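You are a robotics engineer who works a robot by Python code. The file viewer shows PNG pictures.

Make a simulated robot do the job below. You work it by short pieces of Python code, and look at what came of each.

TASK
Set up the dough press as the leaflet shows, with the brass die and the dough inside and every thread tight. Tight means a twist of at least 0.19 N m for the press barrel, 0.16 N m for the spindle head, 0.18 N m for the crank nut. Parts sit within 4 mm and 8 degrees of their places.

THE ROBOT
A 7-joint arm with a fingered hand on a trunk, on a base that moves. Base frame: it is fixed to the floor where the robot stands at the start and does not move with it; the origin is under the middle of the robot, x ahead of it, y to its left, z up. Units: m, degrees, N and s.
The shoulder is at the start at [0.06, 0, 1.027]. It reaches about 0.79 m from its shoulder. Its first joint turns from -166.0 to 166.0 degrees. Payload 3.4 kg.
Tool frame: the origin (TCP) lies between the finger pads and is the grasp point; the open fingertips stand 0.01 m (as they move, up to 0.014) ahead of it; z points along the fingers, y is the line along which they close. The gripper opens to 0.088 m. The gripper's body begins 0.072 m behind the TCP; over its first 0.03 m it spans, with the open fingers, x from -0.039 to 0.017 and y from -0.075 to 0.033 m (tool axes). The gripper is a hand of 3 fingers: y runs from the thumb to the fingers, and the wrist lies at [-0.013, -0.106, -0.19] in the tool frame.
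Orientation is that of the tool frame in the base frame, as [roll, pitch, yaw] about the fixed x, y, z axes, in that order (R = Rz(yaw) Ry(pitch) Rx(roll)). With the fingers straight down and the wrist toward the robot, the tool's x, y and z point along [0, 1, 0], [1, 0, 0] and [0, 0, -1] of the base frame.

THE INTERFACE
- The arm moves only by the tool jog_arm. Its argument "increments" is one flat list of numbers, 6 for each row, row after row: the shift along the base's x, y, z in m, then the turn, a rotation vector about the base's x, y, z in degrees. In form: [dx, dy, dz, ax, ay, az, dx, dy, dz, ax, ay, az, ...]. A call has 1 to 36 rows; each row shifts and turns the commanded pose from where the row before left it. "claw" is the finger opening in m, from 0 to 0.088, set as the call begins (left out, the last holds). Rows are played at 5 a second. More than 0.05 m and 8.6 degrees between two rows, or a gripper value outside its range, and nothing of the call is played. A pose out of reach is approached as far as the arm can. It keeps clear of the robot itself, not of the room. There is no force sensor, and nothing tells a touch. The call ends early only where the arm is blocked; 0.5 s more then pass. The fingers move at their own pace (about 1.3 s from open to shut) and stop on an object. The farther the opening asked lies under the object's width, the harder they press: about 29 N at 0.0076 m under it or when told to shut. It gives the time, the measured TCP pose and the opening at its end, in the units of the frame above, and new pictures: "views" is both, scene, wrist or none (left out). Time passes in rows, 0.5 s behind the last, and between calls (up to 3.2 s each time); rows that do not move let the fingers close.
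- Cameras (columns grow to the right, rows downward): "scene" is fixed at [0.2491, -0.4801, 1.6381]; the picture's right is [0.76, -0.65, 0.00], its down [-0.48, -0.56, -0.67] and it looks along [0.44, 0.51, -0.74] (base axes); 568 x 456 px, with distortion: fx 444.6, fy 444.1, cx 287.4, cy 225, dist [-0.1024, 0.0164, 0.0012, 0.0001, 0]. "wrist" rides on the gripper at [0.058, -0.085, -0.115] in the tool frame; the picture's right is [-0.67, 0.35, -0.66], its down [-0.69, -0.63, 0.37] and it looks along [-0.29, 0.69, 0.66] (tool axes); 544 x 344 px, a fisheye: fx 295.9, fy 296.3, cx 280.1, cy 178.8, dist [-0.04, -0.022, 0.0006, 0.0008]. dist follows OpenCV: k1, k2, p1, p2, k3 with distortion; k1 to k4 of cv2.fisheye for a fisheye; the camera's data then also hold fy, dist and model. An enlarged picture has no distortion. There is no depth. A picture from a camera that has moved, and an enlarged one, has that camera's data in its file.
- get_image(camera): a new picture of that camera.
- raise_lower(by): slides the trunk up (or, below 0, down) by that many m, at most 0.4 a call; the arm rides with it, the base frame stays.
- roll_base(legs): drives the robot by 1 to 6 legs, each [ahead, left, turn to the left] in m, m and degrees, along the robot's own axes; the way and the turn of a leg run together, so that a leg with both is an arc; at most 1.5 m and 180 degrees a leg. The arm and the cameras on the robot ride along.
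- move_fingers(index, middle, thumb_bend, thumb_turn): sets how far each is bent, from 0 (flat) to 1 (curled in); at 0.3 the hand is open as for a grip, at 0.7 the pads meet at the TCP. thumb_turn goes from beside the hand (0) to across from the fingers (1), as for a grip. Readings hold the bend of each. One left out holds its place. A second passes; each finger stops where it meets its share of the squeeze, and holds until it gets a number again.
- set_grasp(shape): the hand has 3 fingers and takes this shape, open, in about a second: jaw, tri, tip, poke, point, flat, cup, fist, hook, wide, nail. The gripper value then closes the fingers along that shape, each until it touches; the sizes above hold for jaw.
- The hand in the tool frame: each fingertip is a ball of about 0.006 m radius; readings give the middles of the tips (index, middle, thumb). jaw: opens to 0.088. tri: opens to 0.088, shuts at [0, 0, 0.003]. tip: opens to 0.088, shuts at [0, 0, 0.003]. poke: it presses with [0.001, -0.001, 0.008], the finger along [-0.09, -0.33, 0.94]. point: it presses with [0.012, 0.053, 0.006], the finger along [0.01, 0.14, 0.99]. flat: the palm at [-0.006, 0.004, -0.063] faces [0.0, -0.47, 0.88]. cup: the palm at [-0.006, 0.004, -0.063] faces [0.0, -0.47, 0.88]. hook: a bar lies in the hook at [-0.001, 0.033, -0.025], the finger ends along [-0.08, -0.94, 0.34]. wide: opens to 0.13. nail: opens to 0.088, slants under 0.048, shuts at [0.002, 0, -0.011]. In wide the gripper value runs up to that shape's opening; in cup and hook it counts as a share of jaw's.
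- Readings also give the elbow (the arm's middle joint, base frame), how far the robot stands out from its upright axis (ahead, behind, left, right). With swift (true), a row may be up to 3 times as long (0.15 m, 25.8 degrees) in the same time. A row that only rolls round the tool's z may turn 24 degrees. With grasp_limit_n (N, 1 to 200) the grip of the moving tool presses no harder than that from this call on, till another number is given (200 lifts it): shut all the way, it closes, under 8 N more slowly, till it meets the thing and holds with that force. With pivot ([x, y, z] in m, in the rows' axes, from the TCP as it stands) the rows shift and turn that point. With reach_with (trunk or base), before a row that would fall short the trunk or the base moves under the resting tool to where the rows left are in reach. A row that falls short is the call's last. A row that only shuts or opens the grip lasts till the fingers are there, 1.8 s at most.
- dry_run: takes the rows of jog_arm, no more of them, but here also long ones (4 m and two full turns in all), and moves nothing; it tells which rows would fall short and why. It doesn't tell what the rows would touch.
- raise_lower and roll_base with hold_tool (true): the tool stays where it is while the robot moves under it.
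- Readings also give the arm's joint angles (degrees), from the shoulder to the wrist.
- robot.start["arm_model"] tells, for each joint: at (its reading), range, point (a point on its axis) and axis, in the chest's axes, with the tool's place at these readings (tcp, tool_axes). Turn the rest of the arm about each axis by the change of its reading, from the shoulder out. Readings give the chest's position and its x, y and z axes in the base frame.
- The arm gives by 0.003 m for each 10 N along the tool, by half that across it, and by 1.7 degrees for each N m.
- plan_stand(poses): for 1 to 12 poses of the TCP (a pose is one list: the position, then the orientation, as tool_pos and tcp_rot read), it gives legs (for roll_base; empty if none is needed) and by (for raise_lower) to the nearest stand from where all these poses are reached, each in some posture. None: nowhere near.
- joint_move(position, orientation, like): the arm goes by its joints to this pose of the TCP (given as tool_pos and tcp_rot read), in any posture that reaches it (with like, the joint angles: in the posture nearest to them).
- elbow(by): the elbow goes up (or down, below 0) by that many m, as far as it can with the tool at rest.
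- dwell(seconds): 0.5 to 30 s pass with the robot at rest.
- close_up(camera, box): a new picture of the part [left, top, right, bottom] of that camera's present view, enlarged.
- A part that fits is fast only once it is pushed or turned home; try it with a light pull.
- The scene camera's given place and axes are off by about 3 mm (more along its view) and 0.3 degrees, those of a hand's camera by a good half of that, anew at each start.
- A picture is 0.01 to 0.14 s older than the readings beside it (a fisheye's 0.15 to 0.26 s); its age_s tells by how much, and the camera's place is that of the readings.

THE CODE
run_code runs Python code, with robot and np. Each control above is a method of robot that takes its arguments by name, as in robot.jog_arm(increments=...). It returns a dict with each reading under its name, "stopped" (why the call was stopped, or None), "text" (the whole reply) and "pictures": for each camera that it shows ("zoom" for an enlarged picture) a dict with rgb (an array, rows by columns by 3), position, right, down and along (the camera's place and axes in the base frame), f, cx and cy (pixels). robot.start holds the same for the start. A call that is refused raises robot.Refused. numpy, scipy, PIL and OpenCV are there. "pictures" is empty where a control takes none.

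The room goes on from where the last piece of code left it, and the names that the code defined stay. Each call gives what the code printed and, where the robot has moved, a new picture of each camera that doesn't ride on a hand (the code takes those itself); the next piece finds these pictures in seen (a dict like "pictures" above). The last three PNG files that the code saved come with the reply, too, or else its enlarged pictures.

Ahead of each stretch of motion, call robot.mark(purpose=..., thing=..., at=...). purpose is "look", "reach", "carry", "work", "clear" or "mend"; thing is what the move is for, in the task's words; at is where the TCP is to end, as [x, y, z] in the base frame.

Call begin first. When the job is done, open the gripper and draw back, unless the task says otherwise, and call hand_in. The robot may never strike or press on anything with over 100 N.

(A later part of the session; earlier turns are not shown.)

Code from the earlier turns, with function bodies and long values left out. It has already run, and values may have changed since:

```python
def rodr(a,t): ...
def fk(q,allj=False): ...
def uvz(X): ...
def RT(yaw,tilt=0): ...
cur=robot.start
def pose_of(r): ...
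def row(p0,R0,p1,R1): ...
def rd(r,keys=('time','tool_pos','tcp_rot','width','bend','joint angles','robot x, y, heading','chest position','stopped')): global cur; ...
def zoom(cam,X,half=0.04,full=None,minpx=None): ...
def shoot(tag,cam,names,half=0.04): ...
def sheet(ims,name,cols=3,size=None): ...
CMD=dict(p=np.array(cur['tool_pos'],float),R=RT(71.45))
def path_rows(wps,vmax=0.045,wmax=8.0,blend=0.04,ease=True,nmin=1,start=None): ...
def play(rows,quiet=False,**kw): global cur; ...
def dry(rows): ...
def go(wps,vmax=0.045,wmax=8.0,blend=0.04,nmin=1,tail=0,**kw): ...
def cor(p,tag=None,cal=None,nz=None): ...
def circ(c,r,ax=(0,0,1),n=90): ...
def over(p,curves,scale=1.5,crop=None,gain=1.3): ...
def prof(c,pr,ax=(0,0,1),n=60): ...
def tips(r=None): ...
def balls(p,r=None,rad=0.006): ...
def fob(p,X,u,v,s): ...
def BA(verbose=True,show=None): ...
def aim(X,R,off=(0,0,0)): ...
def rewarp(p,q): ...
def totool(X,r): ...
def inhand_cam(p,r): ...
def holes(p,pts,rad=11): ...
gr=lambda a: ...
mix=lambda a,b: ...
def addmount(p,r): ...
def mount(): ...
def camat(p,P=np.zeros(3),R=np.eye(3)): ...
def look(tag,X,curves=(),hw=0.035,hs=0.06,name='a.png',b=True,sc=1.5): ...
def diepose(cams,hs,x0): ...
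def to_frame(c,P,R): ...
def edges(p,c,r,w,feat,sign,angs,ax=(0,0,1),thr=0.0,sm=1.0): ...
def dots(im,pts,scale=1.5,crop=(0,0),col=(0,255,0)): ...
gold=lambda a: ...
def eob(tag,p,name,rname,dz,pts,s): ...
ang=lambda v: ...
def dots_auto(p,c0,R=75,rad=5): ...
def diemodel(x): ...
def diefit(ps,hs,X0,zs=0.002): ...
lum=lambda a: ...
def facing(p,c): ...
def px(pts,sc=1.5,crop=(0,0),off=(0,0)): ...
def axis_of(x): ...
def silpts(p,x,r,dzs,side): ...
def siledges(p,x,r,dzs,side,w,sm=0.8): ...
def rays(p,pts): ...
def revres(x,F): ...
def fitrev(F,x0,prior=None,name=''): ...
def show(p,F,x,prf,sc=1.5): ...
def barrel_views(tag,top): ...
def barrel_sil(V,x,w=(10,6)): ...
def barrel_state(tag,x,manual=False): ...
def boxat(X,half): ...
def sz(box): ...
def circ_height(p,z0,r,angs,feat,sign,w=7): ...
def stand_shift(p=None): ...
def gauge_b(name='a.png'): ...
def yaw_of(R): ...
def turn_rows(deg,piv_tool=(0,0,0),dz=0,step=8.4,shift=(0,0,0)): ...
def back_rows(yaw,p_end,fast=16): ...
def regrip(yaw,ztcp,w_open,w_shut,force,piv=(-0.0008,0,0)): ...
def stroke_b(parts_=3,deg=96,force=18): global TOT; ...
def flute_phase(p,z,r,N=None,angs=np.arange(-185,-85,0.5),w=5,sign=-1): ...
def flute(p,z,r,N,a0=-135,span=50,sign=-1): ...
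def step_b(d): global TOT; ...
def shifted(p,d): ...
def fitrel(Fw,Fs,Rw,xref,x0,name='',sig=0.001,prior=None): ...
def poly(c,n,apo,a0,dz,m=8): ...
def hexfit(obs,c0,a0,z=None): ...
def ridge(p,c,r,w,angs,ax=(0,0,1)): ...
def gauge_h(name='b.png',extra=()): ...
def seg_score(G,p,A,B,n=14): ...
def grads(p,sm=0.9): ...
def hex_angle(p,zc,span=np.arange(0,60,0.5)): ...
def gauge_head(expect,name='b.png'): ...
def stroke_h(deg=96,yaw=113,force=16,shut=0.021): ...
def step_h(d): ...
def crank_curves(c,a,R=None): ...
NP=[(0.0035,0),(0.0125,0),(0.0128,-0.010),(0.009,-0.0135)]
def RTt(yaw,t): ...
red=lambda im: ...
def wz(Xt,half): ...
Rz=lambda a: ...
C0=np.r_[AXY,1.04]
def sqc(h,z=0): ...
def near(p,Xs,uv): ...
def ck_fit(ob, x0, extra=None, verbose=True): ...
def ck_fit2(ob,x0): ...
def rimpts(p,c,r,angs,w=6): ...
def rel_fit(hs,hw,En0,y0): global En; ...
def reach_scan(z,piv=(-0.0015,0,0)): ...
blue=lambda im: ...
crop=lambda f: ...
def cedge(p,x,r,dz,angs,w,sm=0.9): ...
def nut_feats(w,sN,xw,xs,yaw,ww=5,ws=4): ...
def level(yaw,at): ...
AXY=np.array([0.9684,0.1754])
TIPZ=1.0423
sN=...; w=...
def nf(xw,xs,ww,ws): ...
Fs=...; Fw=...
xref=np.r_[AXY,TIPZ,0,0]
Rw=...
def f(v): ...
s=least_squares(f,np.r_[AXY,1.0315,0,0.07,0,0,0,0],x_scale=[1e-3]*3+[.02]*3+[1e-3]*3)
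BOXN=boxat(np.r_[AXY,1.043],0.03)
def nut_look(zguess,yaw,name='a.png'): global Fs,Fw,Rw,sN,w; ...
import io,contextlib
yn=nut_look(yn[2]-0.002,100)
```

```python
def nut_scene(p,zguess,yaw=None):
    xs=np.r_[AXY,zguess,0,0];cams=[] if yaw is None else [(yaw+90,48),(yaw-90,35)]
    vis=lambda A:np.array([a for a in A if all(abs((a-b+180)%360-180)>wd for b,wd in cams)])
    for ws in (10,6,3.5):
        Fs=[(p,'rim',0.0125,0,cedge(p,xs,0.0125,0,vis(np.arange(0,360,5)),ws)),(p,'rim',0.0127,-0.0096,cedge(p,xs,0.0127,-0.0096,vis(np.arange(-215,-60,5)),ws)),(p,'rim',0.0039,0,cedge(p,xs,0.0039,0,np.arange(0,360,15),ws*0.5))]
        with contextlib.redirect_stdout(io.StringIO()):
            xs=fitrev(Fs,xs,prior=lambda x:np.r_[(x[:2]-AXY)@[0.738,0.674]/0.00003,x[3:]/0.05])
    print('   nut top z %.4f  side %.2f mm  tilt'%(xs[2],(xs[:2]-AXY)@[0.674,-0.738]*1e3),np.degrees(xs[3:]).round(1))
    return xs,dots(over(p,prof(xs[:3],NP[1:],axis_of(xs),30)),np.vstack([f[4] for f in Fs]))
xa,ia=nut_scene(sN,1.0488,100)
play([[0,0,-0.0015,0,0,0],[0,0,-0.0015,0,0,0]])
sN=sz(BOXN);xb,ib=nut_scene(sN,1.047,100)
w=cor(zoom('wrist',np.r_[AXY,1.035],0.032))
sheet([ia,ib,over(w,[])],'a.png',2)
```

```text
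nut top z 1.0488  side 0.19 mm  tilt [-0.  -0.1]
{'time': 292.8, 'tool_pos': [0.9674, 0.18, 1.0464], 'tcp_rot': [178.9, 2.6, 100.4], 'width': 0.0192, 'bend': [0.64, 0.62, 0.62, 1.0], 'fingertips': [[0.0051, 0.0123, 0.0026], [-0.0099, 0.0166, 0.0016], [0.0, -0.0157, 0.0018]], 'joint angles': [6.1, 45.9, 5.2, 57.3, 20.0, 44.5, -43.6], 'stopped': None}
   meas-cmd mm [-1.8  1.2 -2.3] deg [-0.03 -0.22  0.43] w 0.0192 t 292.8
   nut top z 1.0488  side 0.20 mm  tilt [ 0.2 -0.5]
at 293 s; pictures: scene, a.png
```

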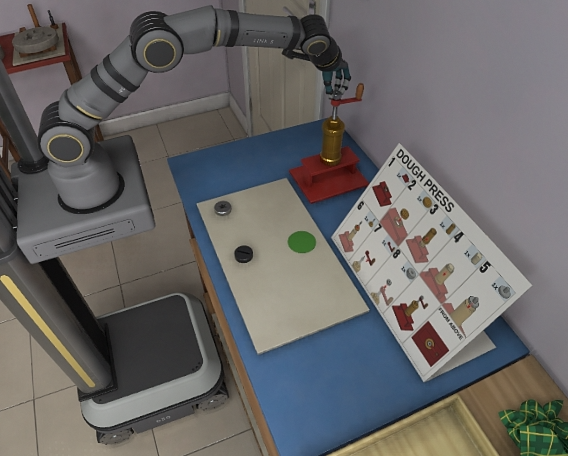

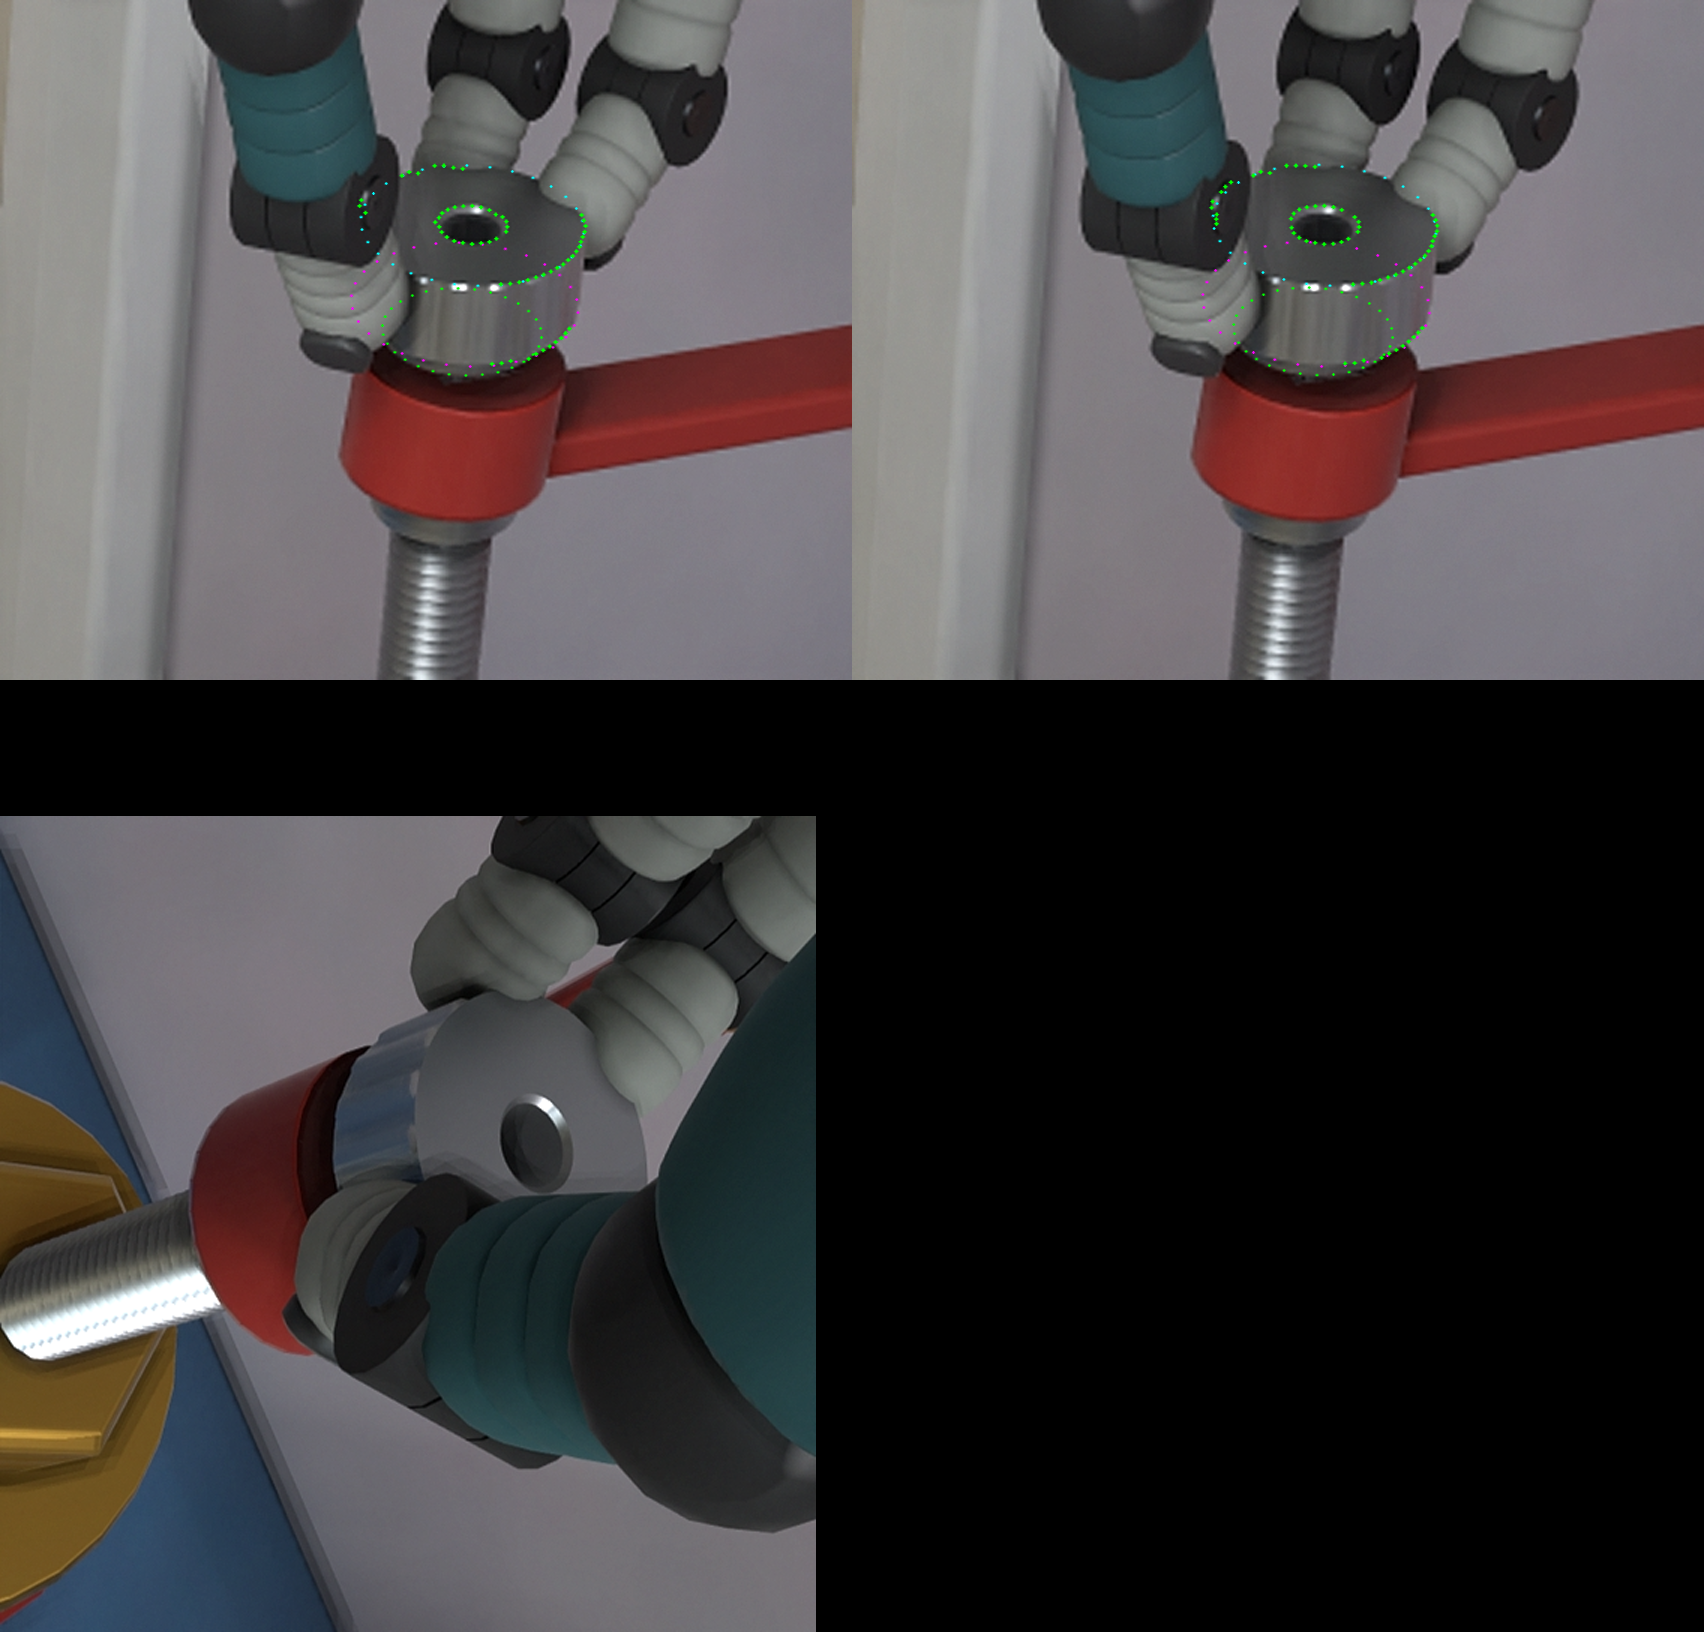

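```python
piv=CMD['R'].T@(np.r_[AXY,CMD['p'][2]]-np.array([-0.0012,0.0005,0])-CMD['p']);print(piv)
rows=turn_rows(-87,piv,dz=0.0003,shift=(-0.0008,0.0003,0));r=dry(rows)
REFC=sz(boxat(C0+np.array([0.03,-0.009,0.0]),0.056))
if 'every row' in r['text']:
    robot.mark(purpose='work',thing='crank nut',at=[0.969,0.176,1.046])
    play(rows)
    sN=sz(BOXN);xb,ib=nut_scene(sN,1.0485,13)
    w=cor(zoom('wrist',np.r_[AXY,1.035],0.032))
    sheet([ib,over(w,[])],'a.png',2)
```

```text
[-0.00387    -0.0002636   0.00016693]
12 would fall short: row 12 (row 12: the arm is stretched; short by 0.001 m and 3.0 degrees; no clear posture reaches the last pose from here; it does with the base 0.1 m ahead and 0.0 to the left; it does with the tool turned by [3.0, -15.0, 0.0] degrees about the base axes; with reach_with the robot looks for a place from which the rows are in reach)
at 293 s; pictures: scene, 696_zoom.png
```

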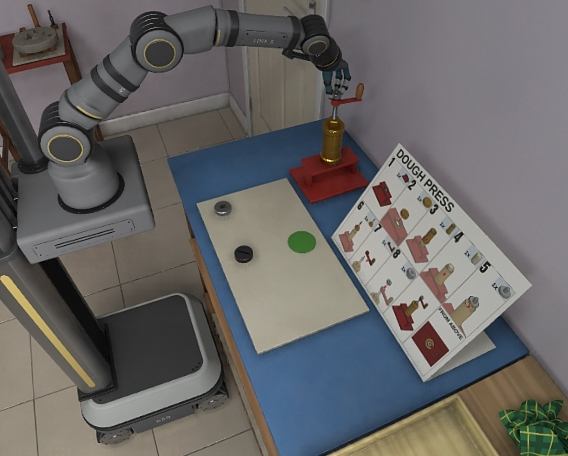

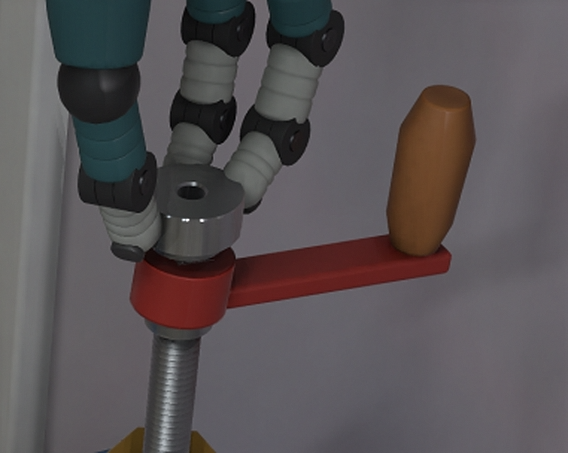

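```python
piv=np.array([-0.0035,-0.0001,0.0002])
rows=turn_rows(-80,piv,dz=0.0003,shift=(-0.0008,0.0003,0));r=dry(rows)
if 'every row' in r['text']:
    robot.mark(purpose='work',thing='crank nut',at=[0.970,0.176,1.046])
    play(rows)
    sN=sz(BOXN);xb,ib=nut_scene(sN,1.0485,20)
    w=cor(zoom('wrist',np.r_[AXY,1.035],0.032))
    sheet([ib,over(w,[])],'a.png',2)
```

```text
11 every row is in reach
{'time': 295.6, 'tool_pos': [0.9722, 0.1784, 1.0464], 'tcp_rot': [178.8, 2.2, 20.6], 'width': 0.0201, 'bend': [0.63, 0.61, 0.62, 1.0], 'fingertips': [[0.0058, 0.0143, 0.0029], [-0.0097, 0.0173, 0.0023], [0.001, -0.0133, 0.0021]], 'joint angles': [-22.9, 63.9, -40.6, 32.7, 2.7, 69.8, 58.4], 'stopped': None}
   meas-cmd mm [-0.   1.7 -2.6] deg [-0.18 -0.42  0.63] w 0.0201 t 295.6
   nut top z 1.0484  side -0.08 mm  tilt [-0.5 -0.6]
at 296 s; pictures: scene, a.png
```

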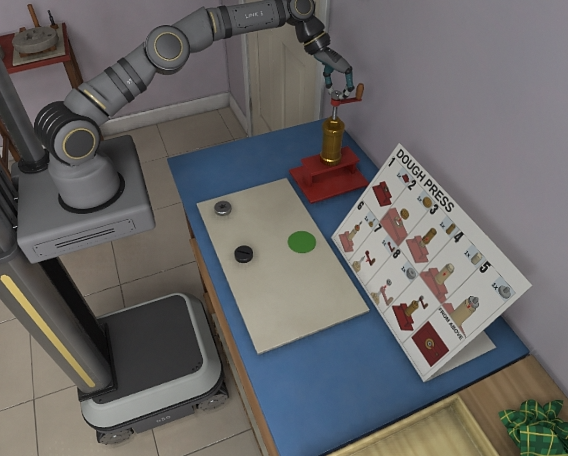

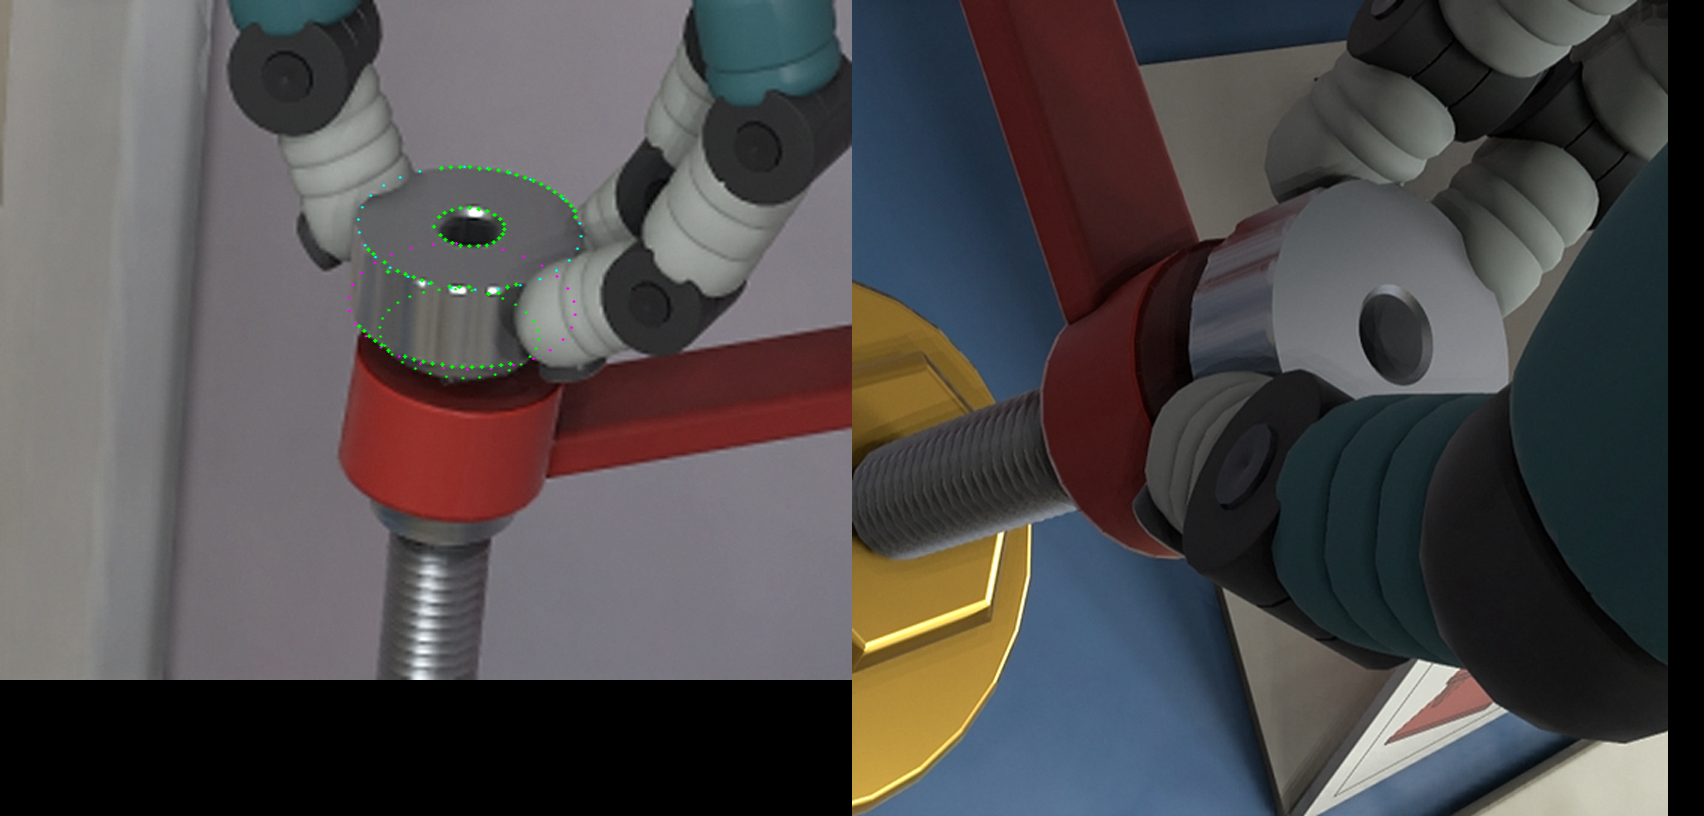

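```python
NZS=[1.0488,1.0484];NA=[0,80]
BIAS=np.array([-0.0012,0.0006,-0.0042]);PV=np.array([-0.0018,0,0])
def nut_regrip(yaw,zt,force,w_shut=0.014):
    p_end=np.r_[AXY,zt]-RT(yaw)@PV-BIAS
    tilt=np.degrees(np.arccos(-CMD['R'][2,2]))
    rows=[[0]*6]+path_rows([(p_end,RT(yaw))],wmax=8.4,ease=False) if tilt>0.05 else back_rows(yaw,p_end)
    play(rows,claw=0.038,quiet=True)
    play([[0]*6],claw=w_shut,grasp_limit_n=force,quiet=True)
def nut_stroke(deg,name='a.png',dz=None,step=8.4,show=True):
    global sN
    rows=turn_rows(-deg,PV,dz=-0.0015*deg/360 if dz is None else dz,shift=(0.0,0,0),step=step)
    r=robot.dry_run(increments=[float(x) for y in rows for x in y]);assert 'every row' in r['text'],r['text']
    play(rows,quiet=True)
    sN=sz(BOXN);xb,ib=nut_scene(sN,NZS[-1]-0.0015*deg/360,yaw_of(CMD['R']));NZS.append(xb[2]);NA.append(NA[-1]+deg)
    print('   total',NA[-1],'sunk mm %.2f'%((NZS[0]-NZS[-1])*1e3))
    return ib
robot.mark(purpose='work',thing='crank nut',at=[0.9684,0.1754,1.0467])
nut_regrip(120,NZS[-1]-0.0017,14)
sN=sz(BOXN);xb,ia=nut_scene(sN,1.0484,120);wa=cor(zoom('wrist',np.r_[AXY,1.04],0.03))
ib=nut_stroke(105)
wb=cor(zoom('wrist',np.r_[AXY,1.04],0.03))
sheet([ia,ib,over(wa,[]),over(wb,[])],'a.png',2)
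```

```text
meas-cmd mm [-1.3 -0.6 -4. ] deg [-0.12 -0.19  0.4 ] w 0.0382 t 299.9
   meas-cmd mm [-1.5 -0.4 -4.5] deg [-0.12 -0.19  0.5 ] w 0.0185 t 301.9
   nut top z 1.0481  side 0.23 mm  tilt [0.6 2.9]
   meas-cmd mm [ 0.4  0.7 -3.6] deg [-0.39 -0.1   0.1 ] w 0.0182 t 305.3
   nut top z 1.0480  side 0.10 mm  tilt [-0.8 -0.9]
   total 185 sunk mm 0.76
at 305 s; pictures: scene, a.png
```

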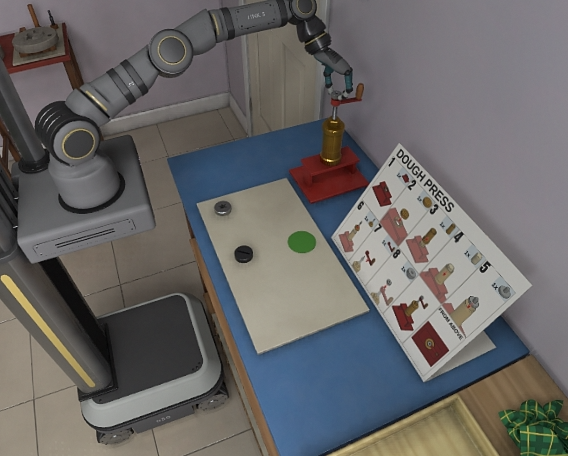

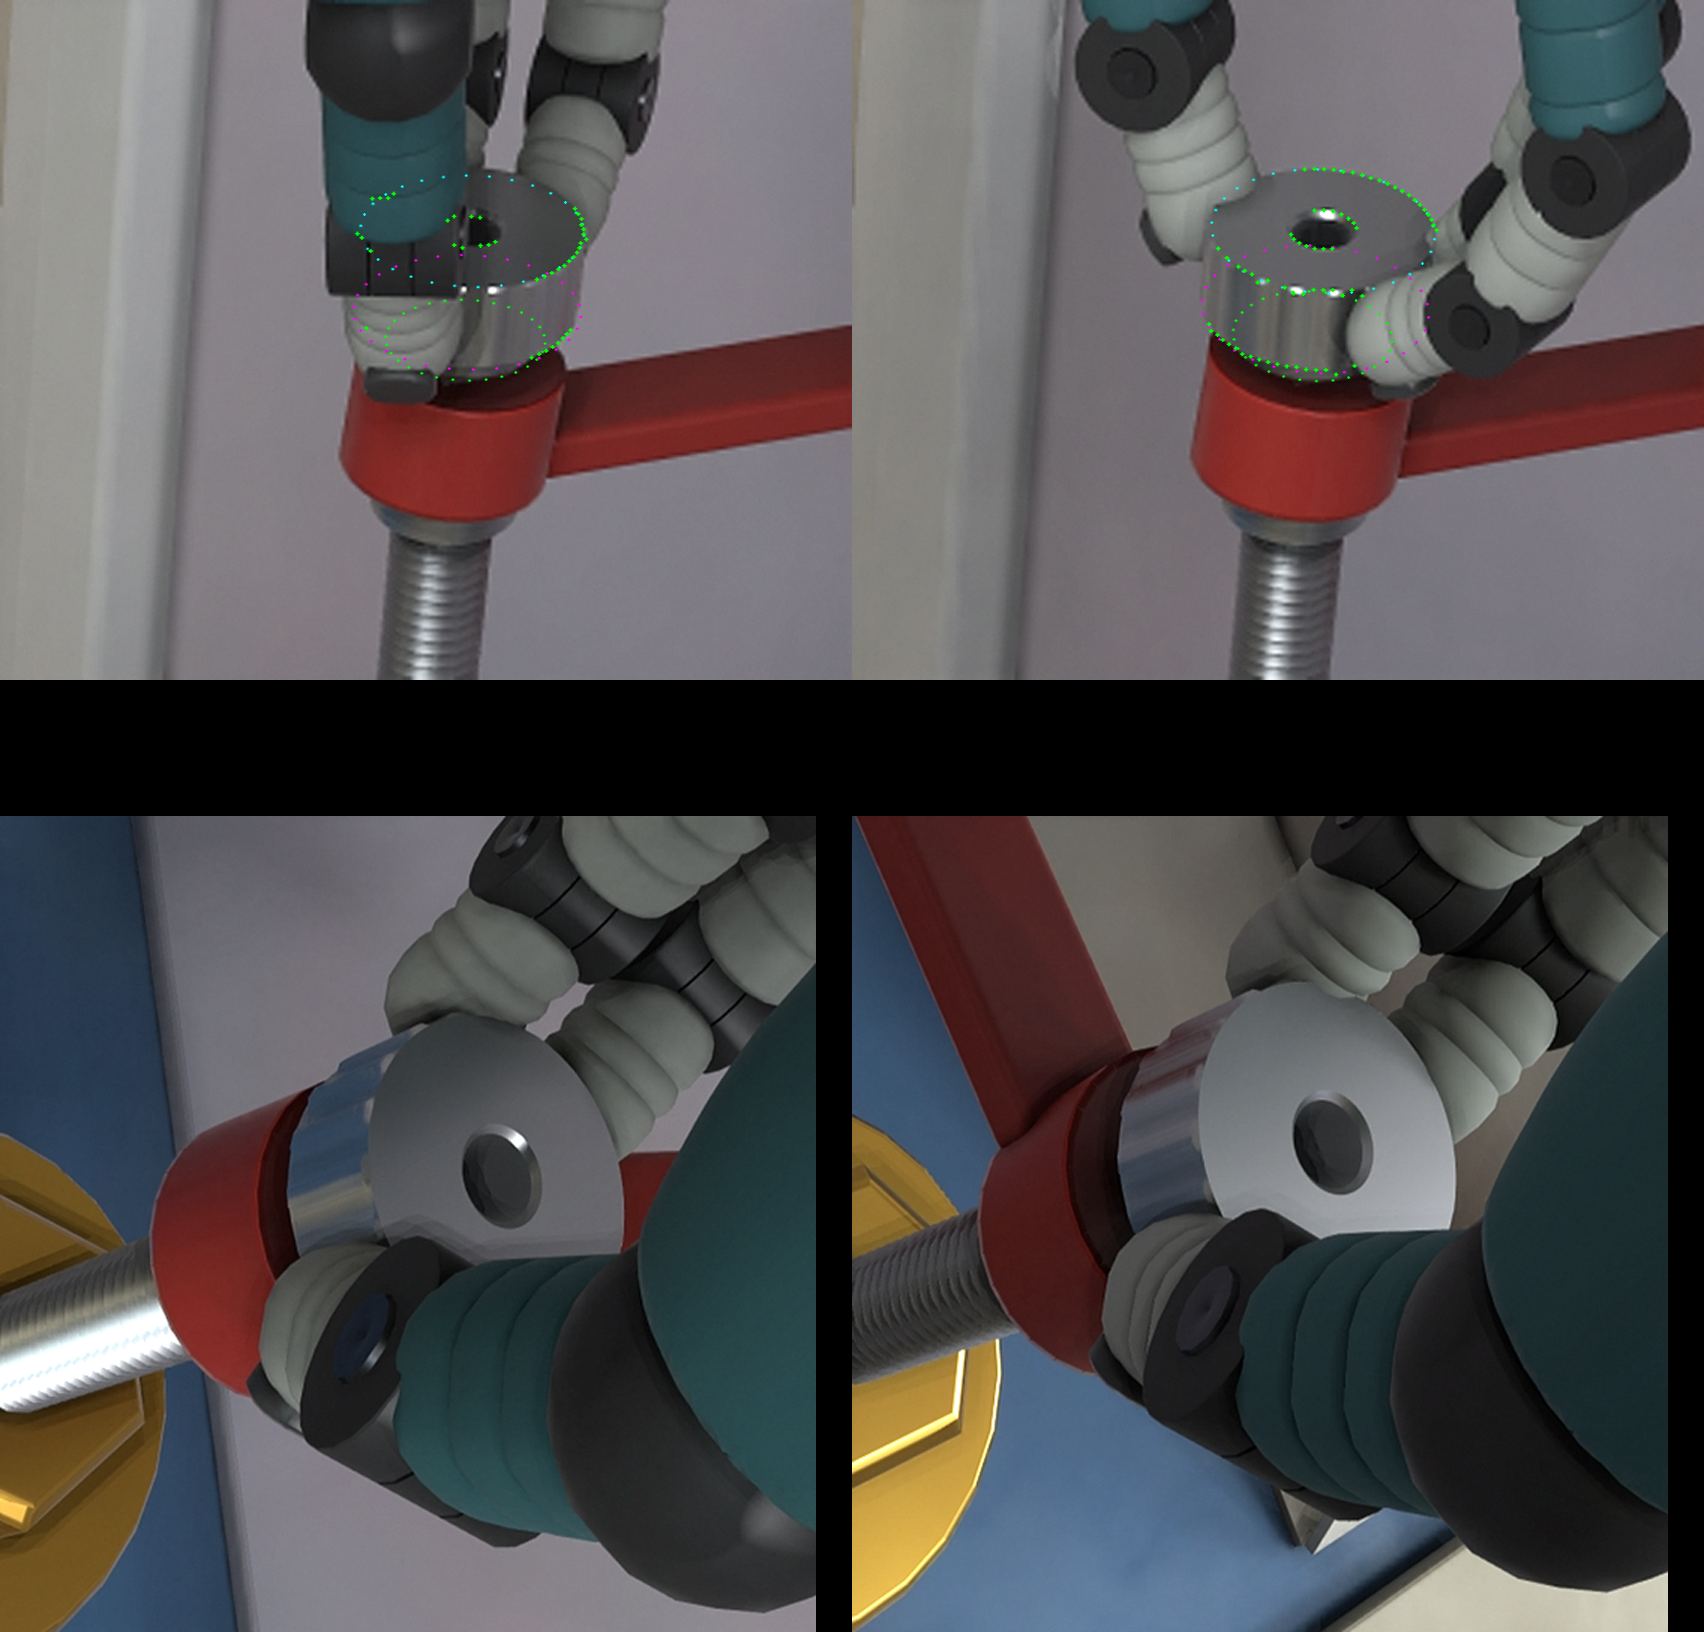

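```python
def nut_tool(p_raw,guess=(-0.003,0,-0.002),show=None):
    # tool frame turned so that z is up (x kept): nut pose from the wrist picture alone
    q=camat(p_raw,np.zeros(3),np.diag([1.,-1,-1]));x=np.r_[guess[0],-guess[1],-guess[2],0,0];o=-62
    for ww in (16,8,4,3):
        Fw=[(q,'rim',0.0125,0,cedge(q,x,0.0125,0,np.r_[np.arange(15,105,4),np.arange(-100,-75,3)]+o,ww)),(q,'rim',0.0127,-0.0096,cedge(q,x,0.0127,-0.0096,np.arange(45,105,3)+o,ww)),(q,'rim',0.0039,0,cedge(q,x,0.0039,0,np.arange(0,360,15),ww*0.7))]
        with contextlib.redirect_stdout(io.StringIO()): x=fitrev(Fw,x,prior=lambda x:np.r_[x[3:]/0.01])
    print('   nut top in tool mm',(x[:3]*[1,-1,-1]*1e3).round(1))
    return x,q,dots(over(q,prof(x[:3],NP[1:3],axis_of(x),30)),np.vstack([f[4] for f in Fw]))
wr=wz(np.array([-0.002,0,0.003]),0.026)
x,q,im=nut_tool(wr,(-0.003,0,-0.003));sheet([im],'a.png');print(cur['fingertips'],cur['joint angles'])
```

```text
nut top in tool mm [-0.8 -2.2 -3.9]
[[0.0056, 0.0144, 0.0035], [-0.009, 0.0149, 0.0028], [-0.0002, -0.0162, 0.002]] [-21.1, 65.0, -38.9, 29.1, 1.6, 73.3, 64.2]
at 305 s; pictures: a.png
```

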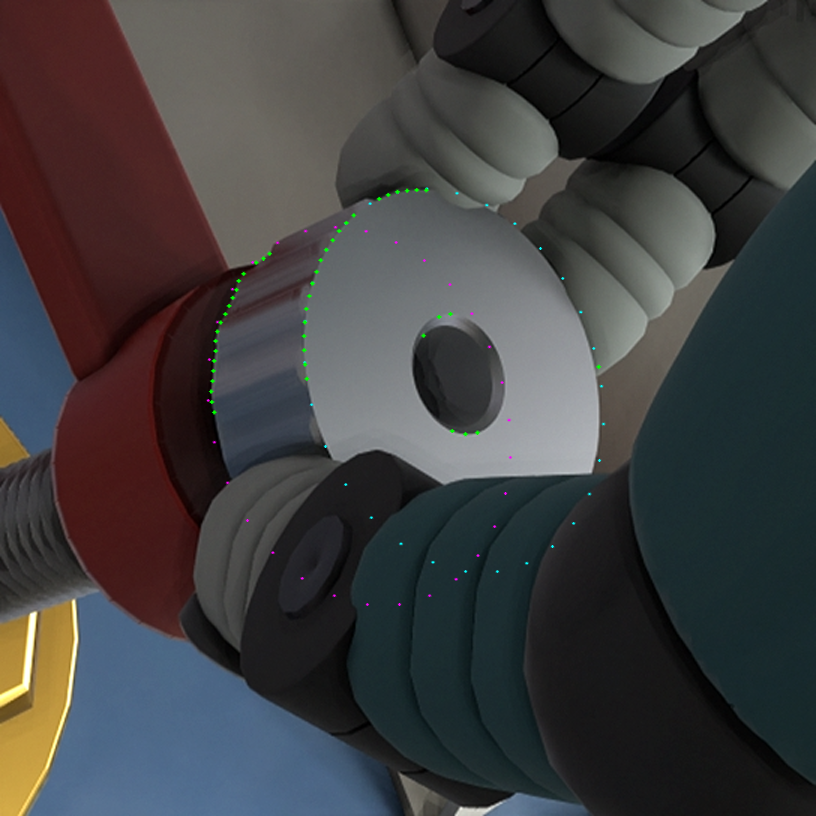

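```python
ims=[]
robot.mark(purpose='work',thing='crank nut',at=[0.9684,0.1754,1.046])
for k in range(3):
    nut_regrip(120,NZS[-1]-0.0007,14)
    ims.append(nut_stroke(105))
    if abs((NZS[-2]-NZS[-1])-0.00044)>0.00025: print('check');break
ims.append(over(wz(np.array([-0.002,0,0.003]),0.028),[]))
sheet(ims,'a.png',2)
```

```text
meas-cmd mm [-2.   0.6 -4.4] deg [-0.12 -0.19  0.  ] w 0.0378 t 308.7
   meas-cmd mm [-2.8  1.4 -4.3] deg [ 0.01 -0.22  0.  ] w 0.0201 t 310.0
   meas-cmd mm [-0.2  1.7 -3.8] deg [-0.26 -0.17  0.2 ] w 0.0201 t 313.4
   nut top z 1.0477  side 0.07 mm  tilt [-0.7 -1. ]
   total 290 sunk mm 1.06
   meas-cmd mm [-2.8  0.5 -2. ] deg [-0.14  0.04  0.1 ] w 0.0369 t 317.0
   meas-cmd mm [-2.7  0.7 -1.8] deg [-0.1   0.17  0.1 ] w 0.0209 t 318.1
   meas-cmd mm [-0.1  1.  -2.4] deg [-0.19 -0.05  0.  ] w 0.0202 t 321.6
   nut top z 1.0474  side 0.17 mm  tilt [-1.1 -0.5]
   total 395 sunk mm 1.41
   meas-cmd mm [-1.7  0.1 -2.2] deg [-0.22 -0.01  0.1 ] w 0.0364 t 325.2
   meas-cmd mm [-1.4  1.  -3.9] deg [-0.22 -0.01  0.1 ] w 0.0238 t 326.2
   meas-cmd mm [-0.7  0.   2.3] deg [-0.6  -0.47  0.1 ] w 0.0184 t 329.5
   nut top z 1.0469  side 0.61 mm  tilt [-0.1 -3. ]
   total 500 sunk mm 1.94
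at 330 s; pictures: scene, a.png
```

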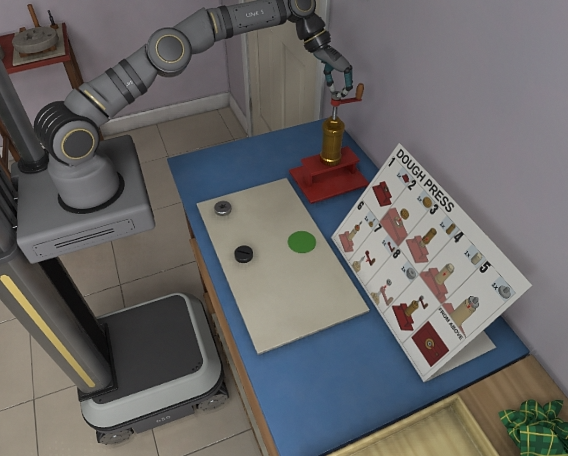

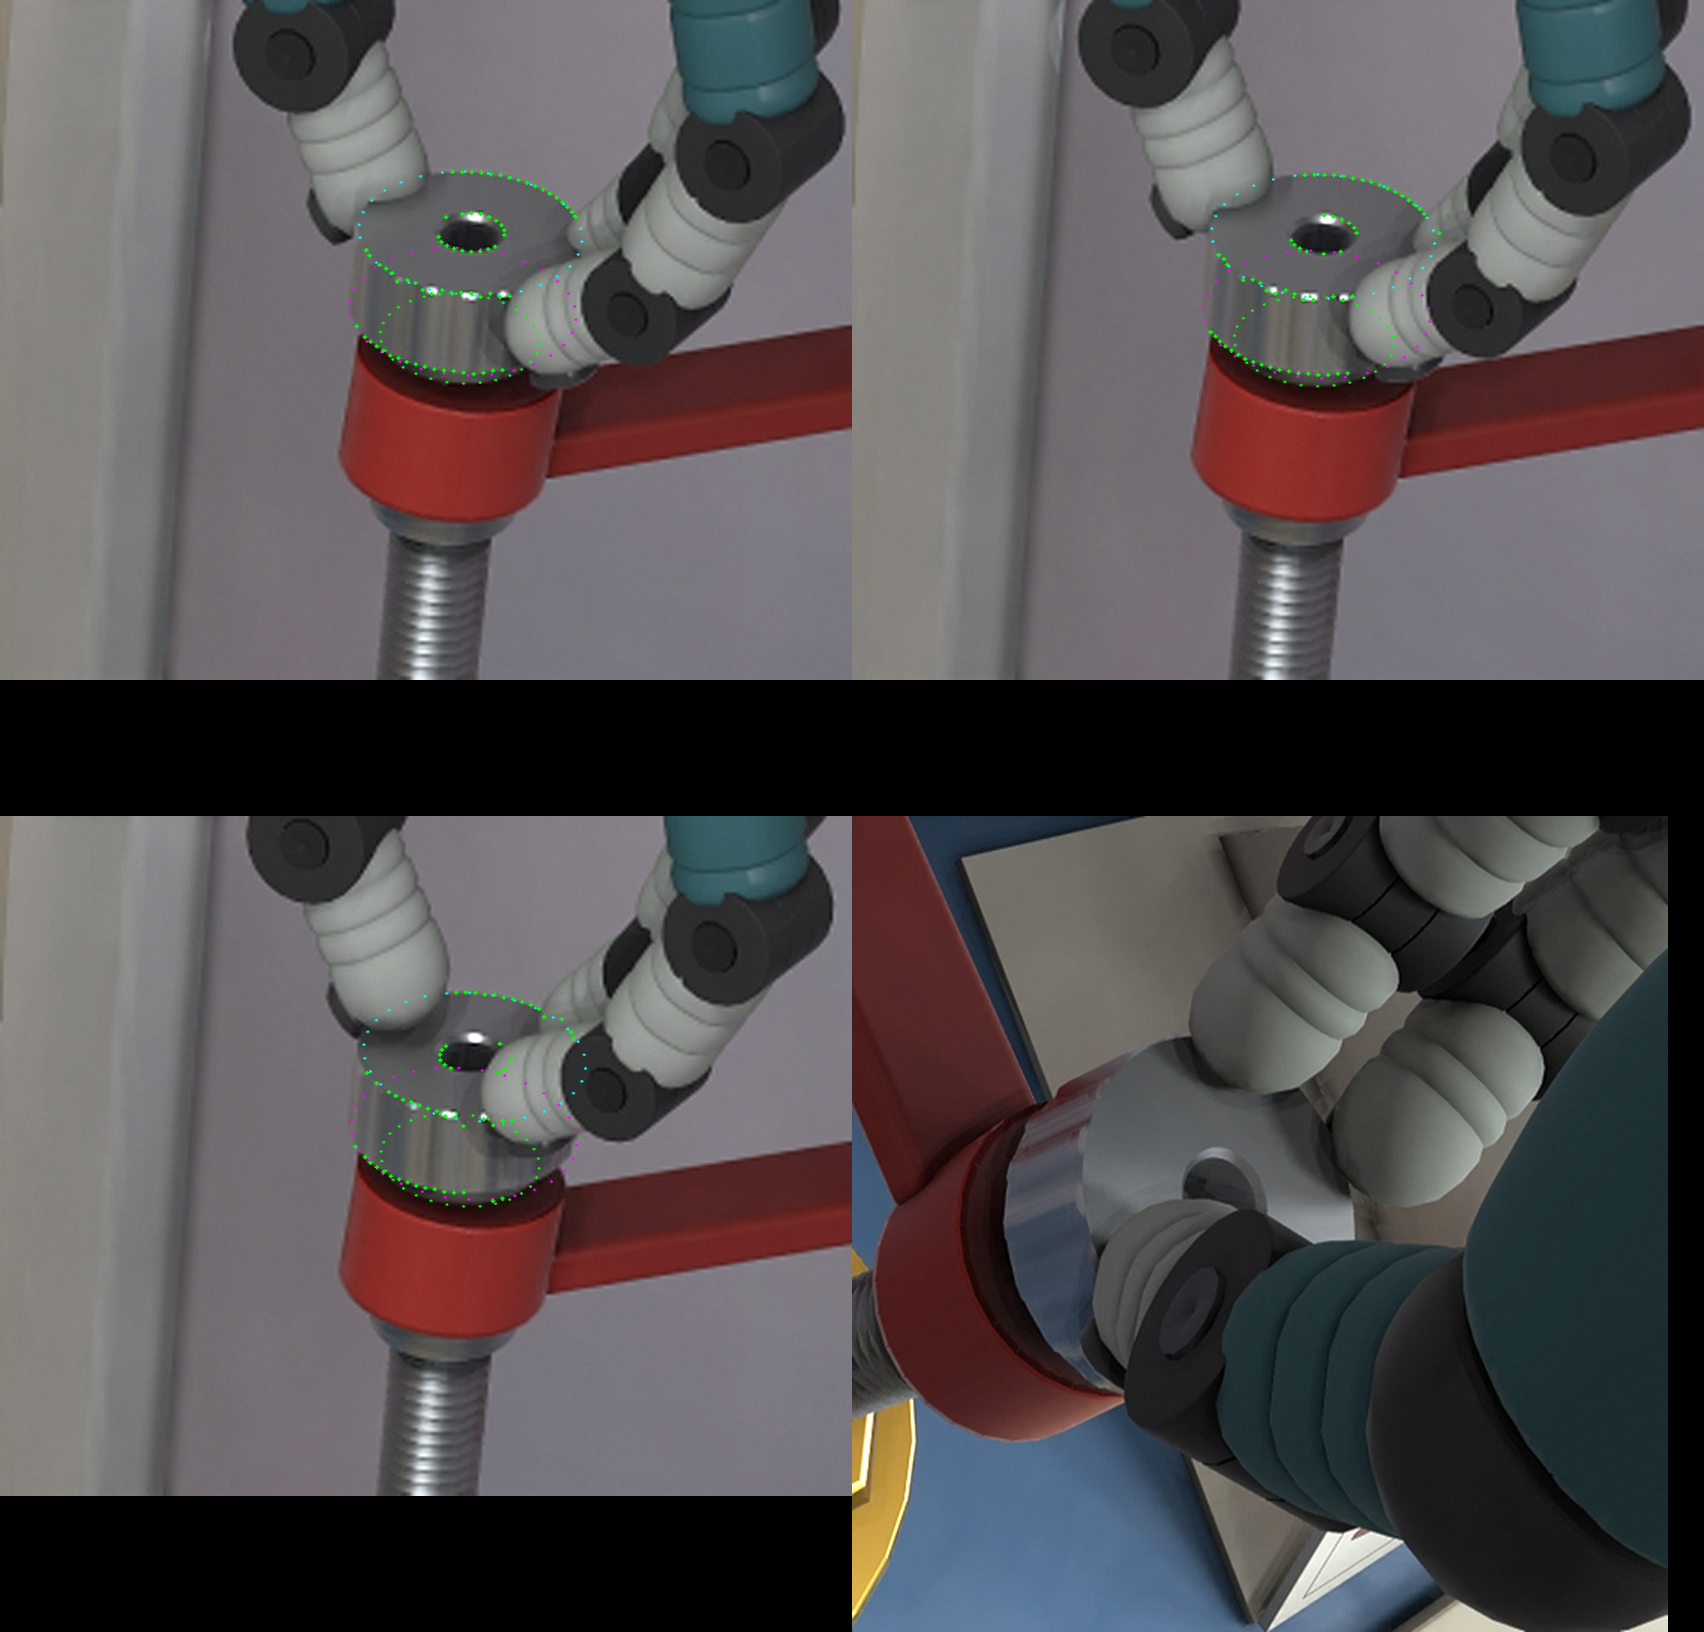

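```python
NZS[-1]=1.0470
robot.mark(purpose='mend',thing='crank nut',at=[0.9684,0.1754,1.044])
nut_regrip(120,NZS[-1]-0.0032,14)
wr=wz(np.array([-0.002,0,0.003]),0.028);x,q,im=nut_tool(wr,(-0.002,-0.001,-0.003))
sN=sz(BOXN);sheet([im,over(sN,prof(np.r_[AXY,1.047],NP[1:],n=30))],'a.png',2);print(cur['fingertips'])
```

```text
meas-cmd mm [-1.8 -0.5 -3. ] deg [-0.01  0.22  0.3 ] w 0.038 t 332.8
   meas-cmd mm [-2.1 -0.5 -2.7] deg [-0.01  0.22  0.3 ] w 0.0219 t 334.0
   nut top in tool mm [-3.3 -0.  -2.6]
[[0.0056, 0.0151, 0.0033], [-0.0102, 0.018, 0.0031], [0.0013, -0.0139, 0.0015]]
at 334 s; pictures: scene, a.png
```

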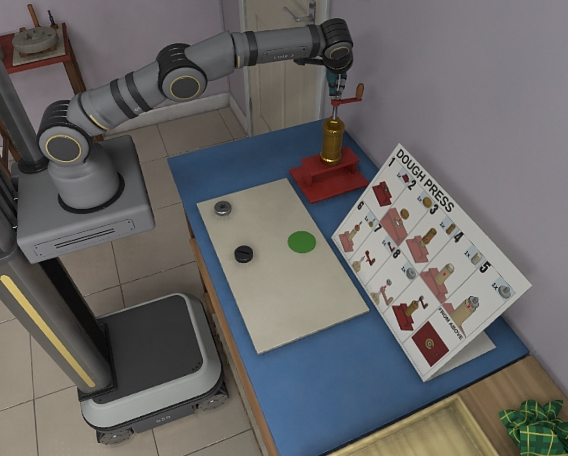

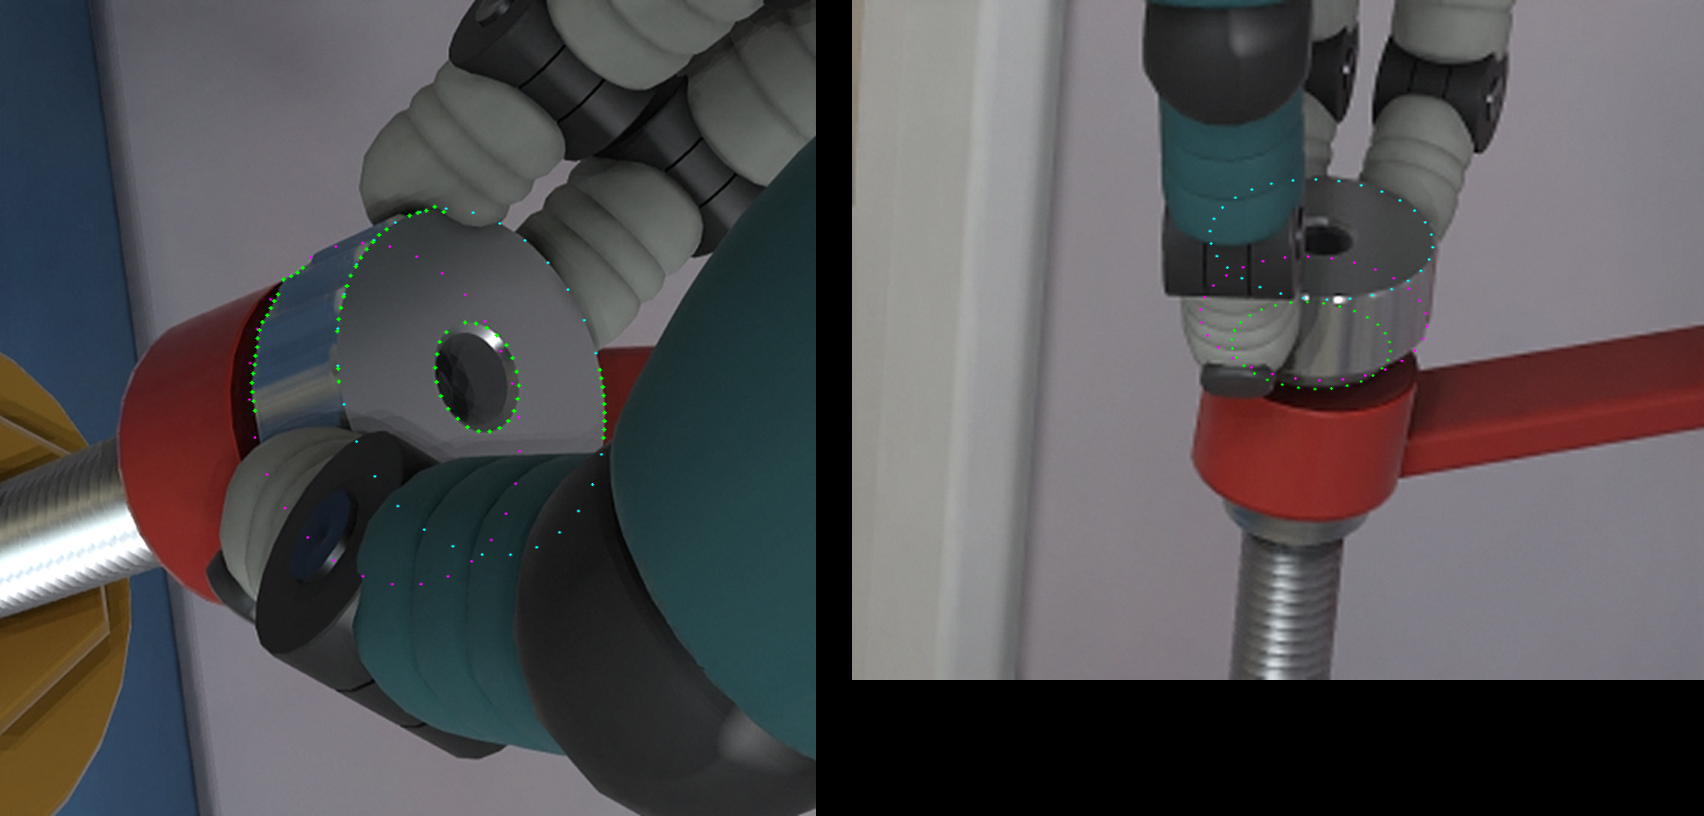

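```python
def nut_stroke(deg,shift=(0,0,0),dz=None,step=8.4):
    global sN
    rows=turn_rows(-deg,PV,dz=-0.0015*deg/360 if dz is None else dz,shift=shift,step=step)
    r=robot.dry_run(increments=[float(x) for y in rows for x in y]);assert 'every row' in r['text'],r['text']
    play(rows,quiet=True)
    sN=sz(BOXN);xb,ib=nut_scene(sN,NZS[-1]-0.0015*deg/360,yaw_of(CMD['R']));NZS.append(xb[2]);NA.append(NA[-1]+deg)
    print('   total',NA[-1],'sunk mm %.2f'%((NZS[0]-NZS[-1])*1e3))
    return ib
robot.mark(purpose='work',thing='crank nut',at=[0.9684,0.1754,1.044])
ims=[nut_stroke(105,shift=(0,0.0005,0))]
x,q,im=nut_tool(wz(np.array([-0.002,0,0.003]),0.028),(-0.002,-0.001,-0.003));ims.append(im)
if -x[2]<-0.001:
    BIAS=np.array([-0.0019,0.0018,-0.0042])
    nut_regrip(120,NZS[-1]-0.0036,14)
    x,q,im=nut_tool(wz(np.array([-0.002,0,0.003]),0.028),(-0.002,-0.001,-0.003))
    if -x[2]<-0.0015:
        ims.append(nut_stroke(105,shift=(-0.0005,0.0016,0)))
        x,q,im=nut_tool(wz(np.array([-0.002,0,0.003]),0.028),(-0.002,-0.001,-0.003))
    ims.append(im)
sheet(ims,'a.png',2)
```

```text
meas-cmd mm [ 1.2  1.6 -1.1] deg [-0.14 -0.24 -0.  ] w 0.0213 t 337.5
   nut top z 1.0469  side -0.00 mm  tilt [-0.9 -0.5]
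   total 605 sunk mm 1.91
   nut top in tool mm [-2.9 -0.2 -2.3]
   meas-cmd mm [-2.  -0.2 -1.5] deg [-0.05  0.09 -0.  ] w 0.0373 t 341.2
   meas-cmd mm [-1.8  0.1 -1.6] deg [-0.05  0.09 -0.  ] w 0.0217 t 342.4
   nut top in tool mm [-1.3 -0.4 -2.3]
   meas-cmd mm [-1.2  0.9 -0.4] deg [-0.07 -0.12 -0.  ] w 0.0194 t 345.8
   nut top z 1.0466  side 0.01 mm  tilt [-0.5 -1. ]
   total 710 sunk mm 2.15
   nut top in tool mm [-0.4 -0.1 -1.9]
at 346 s; pictures: scene, a.png
```

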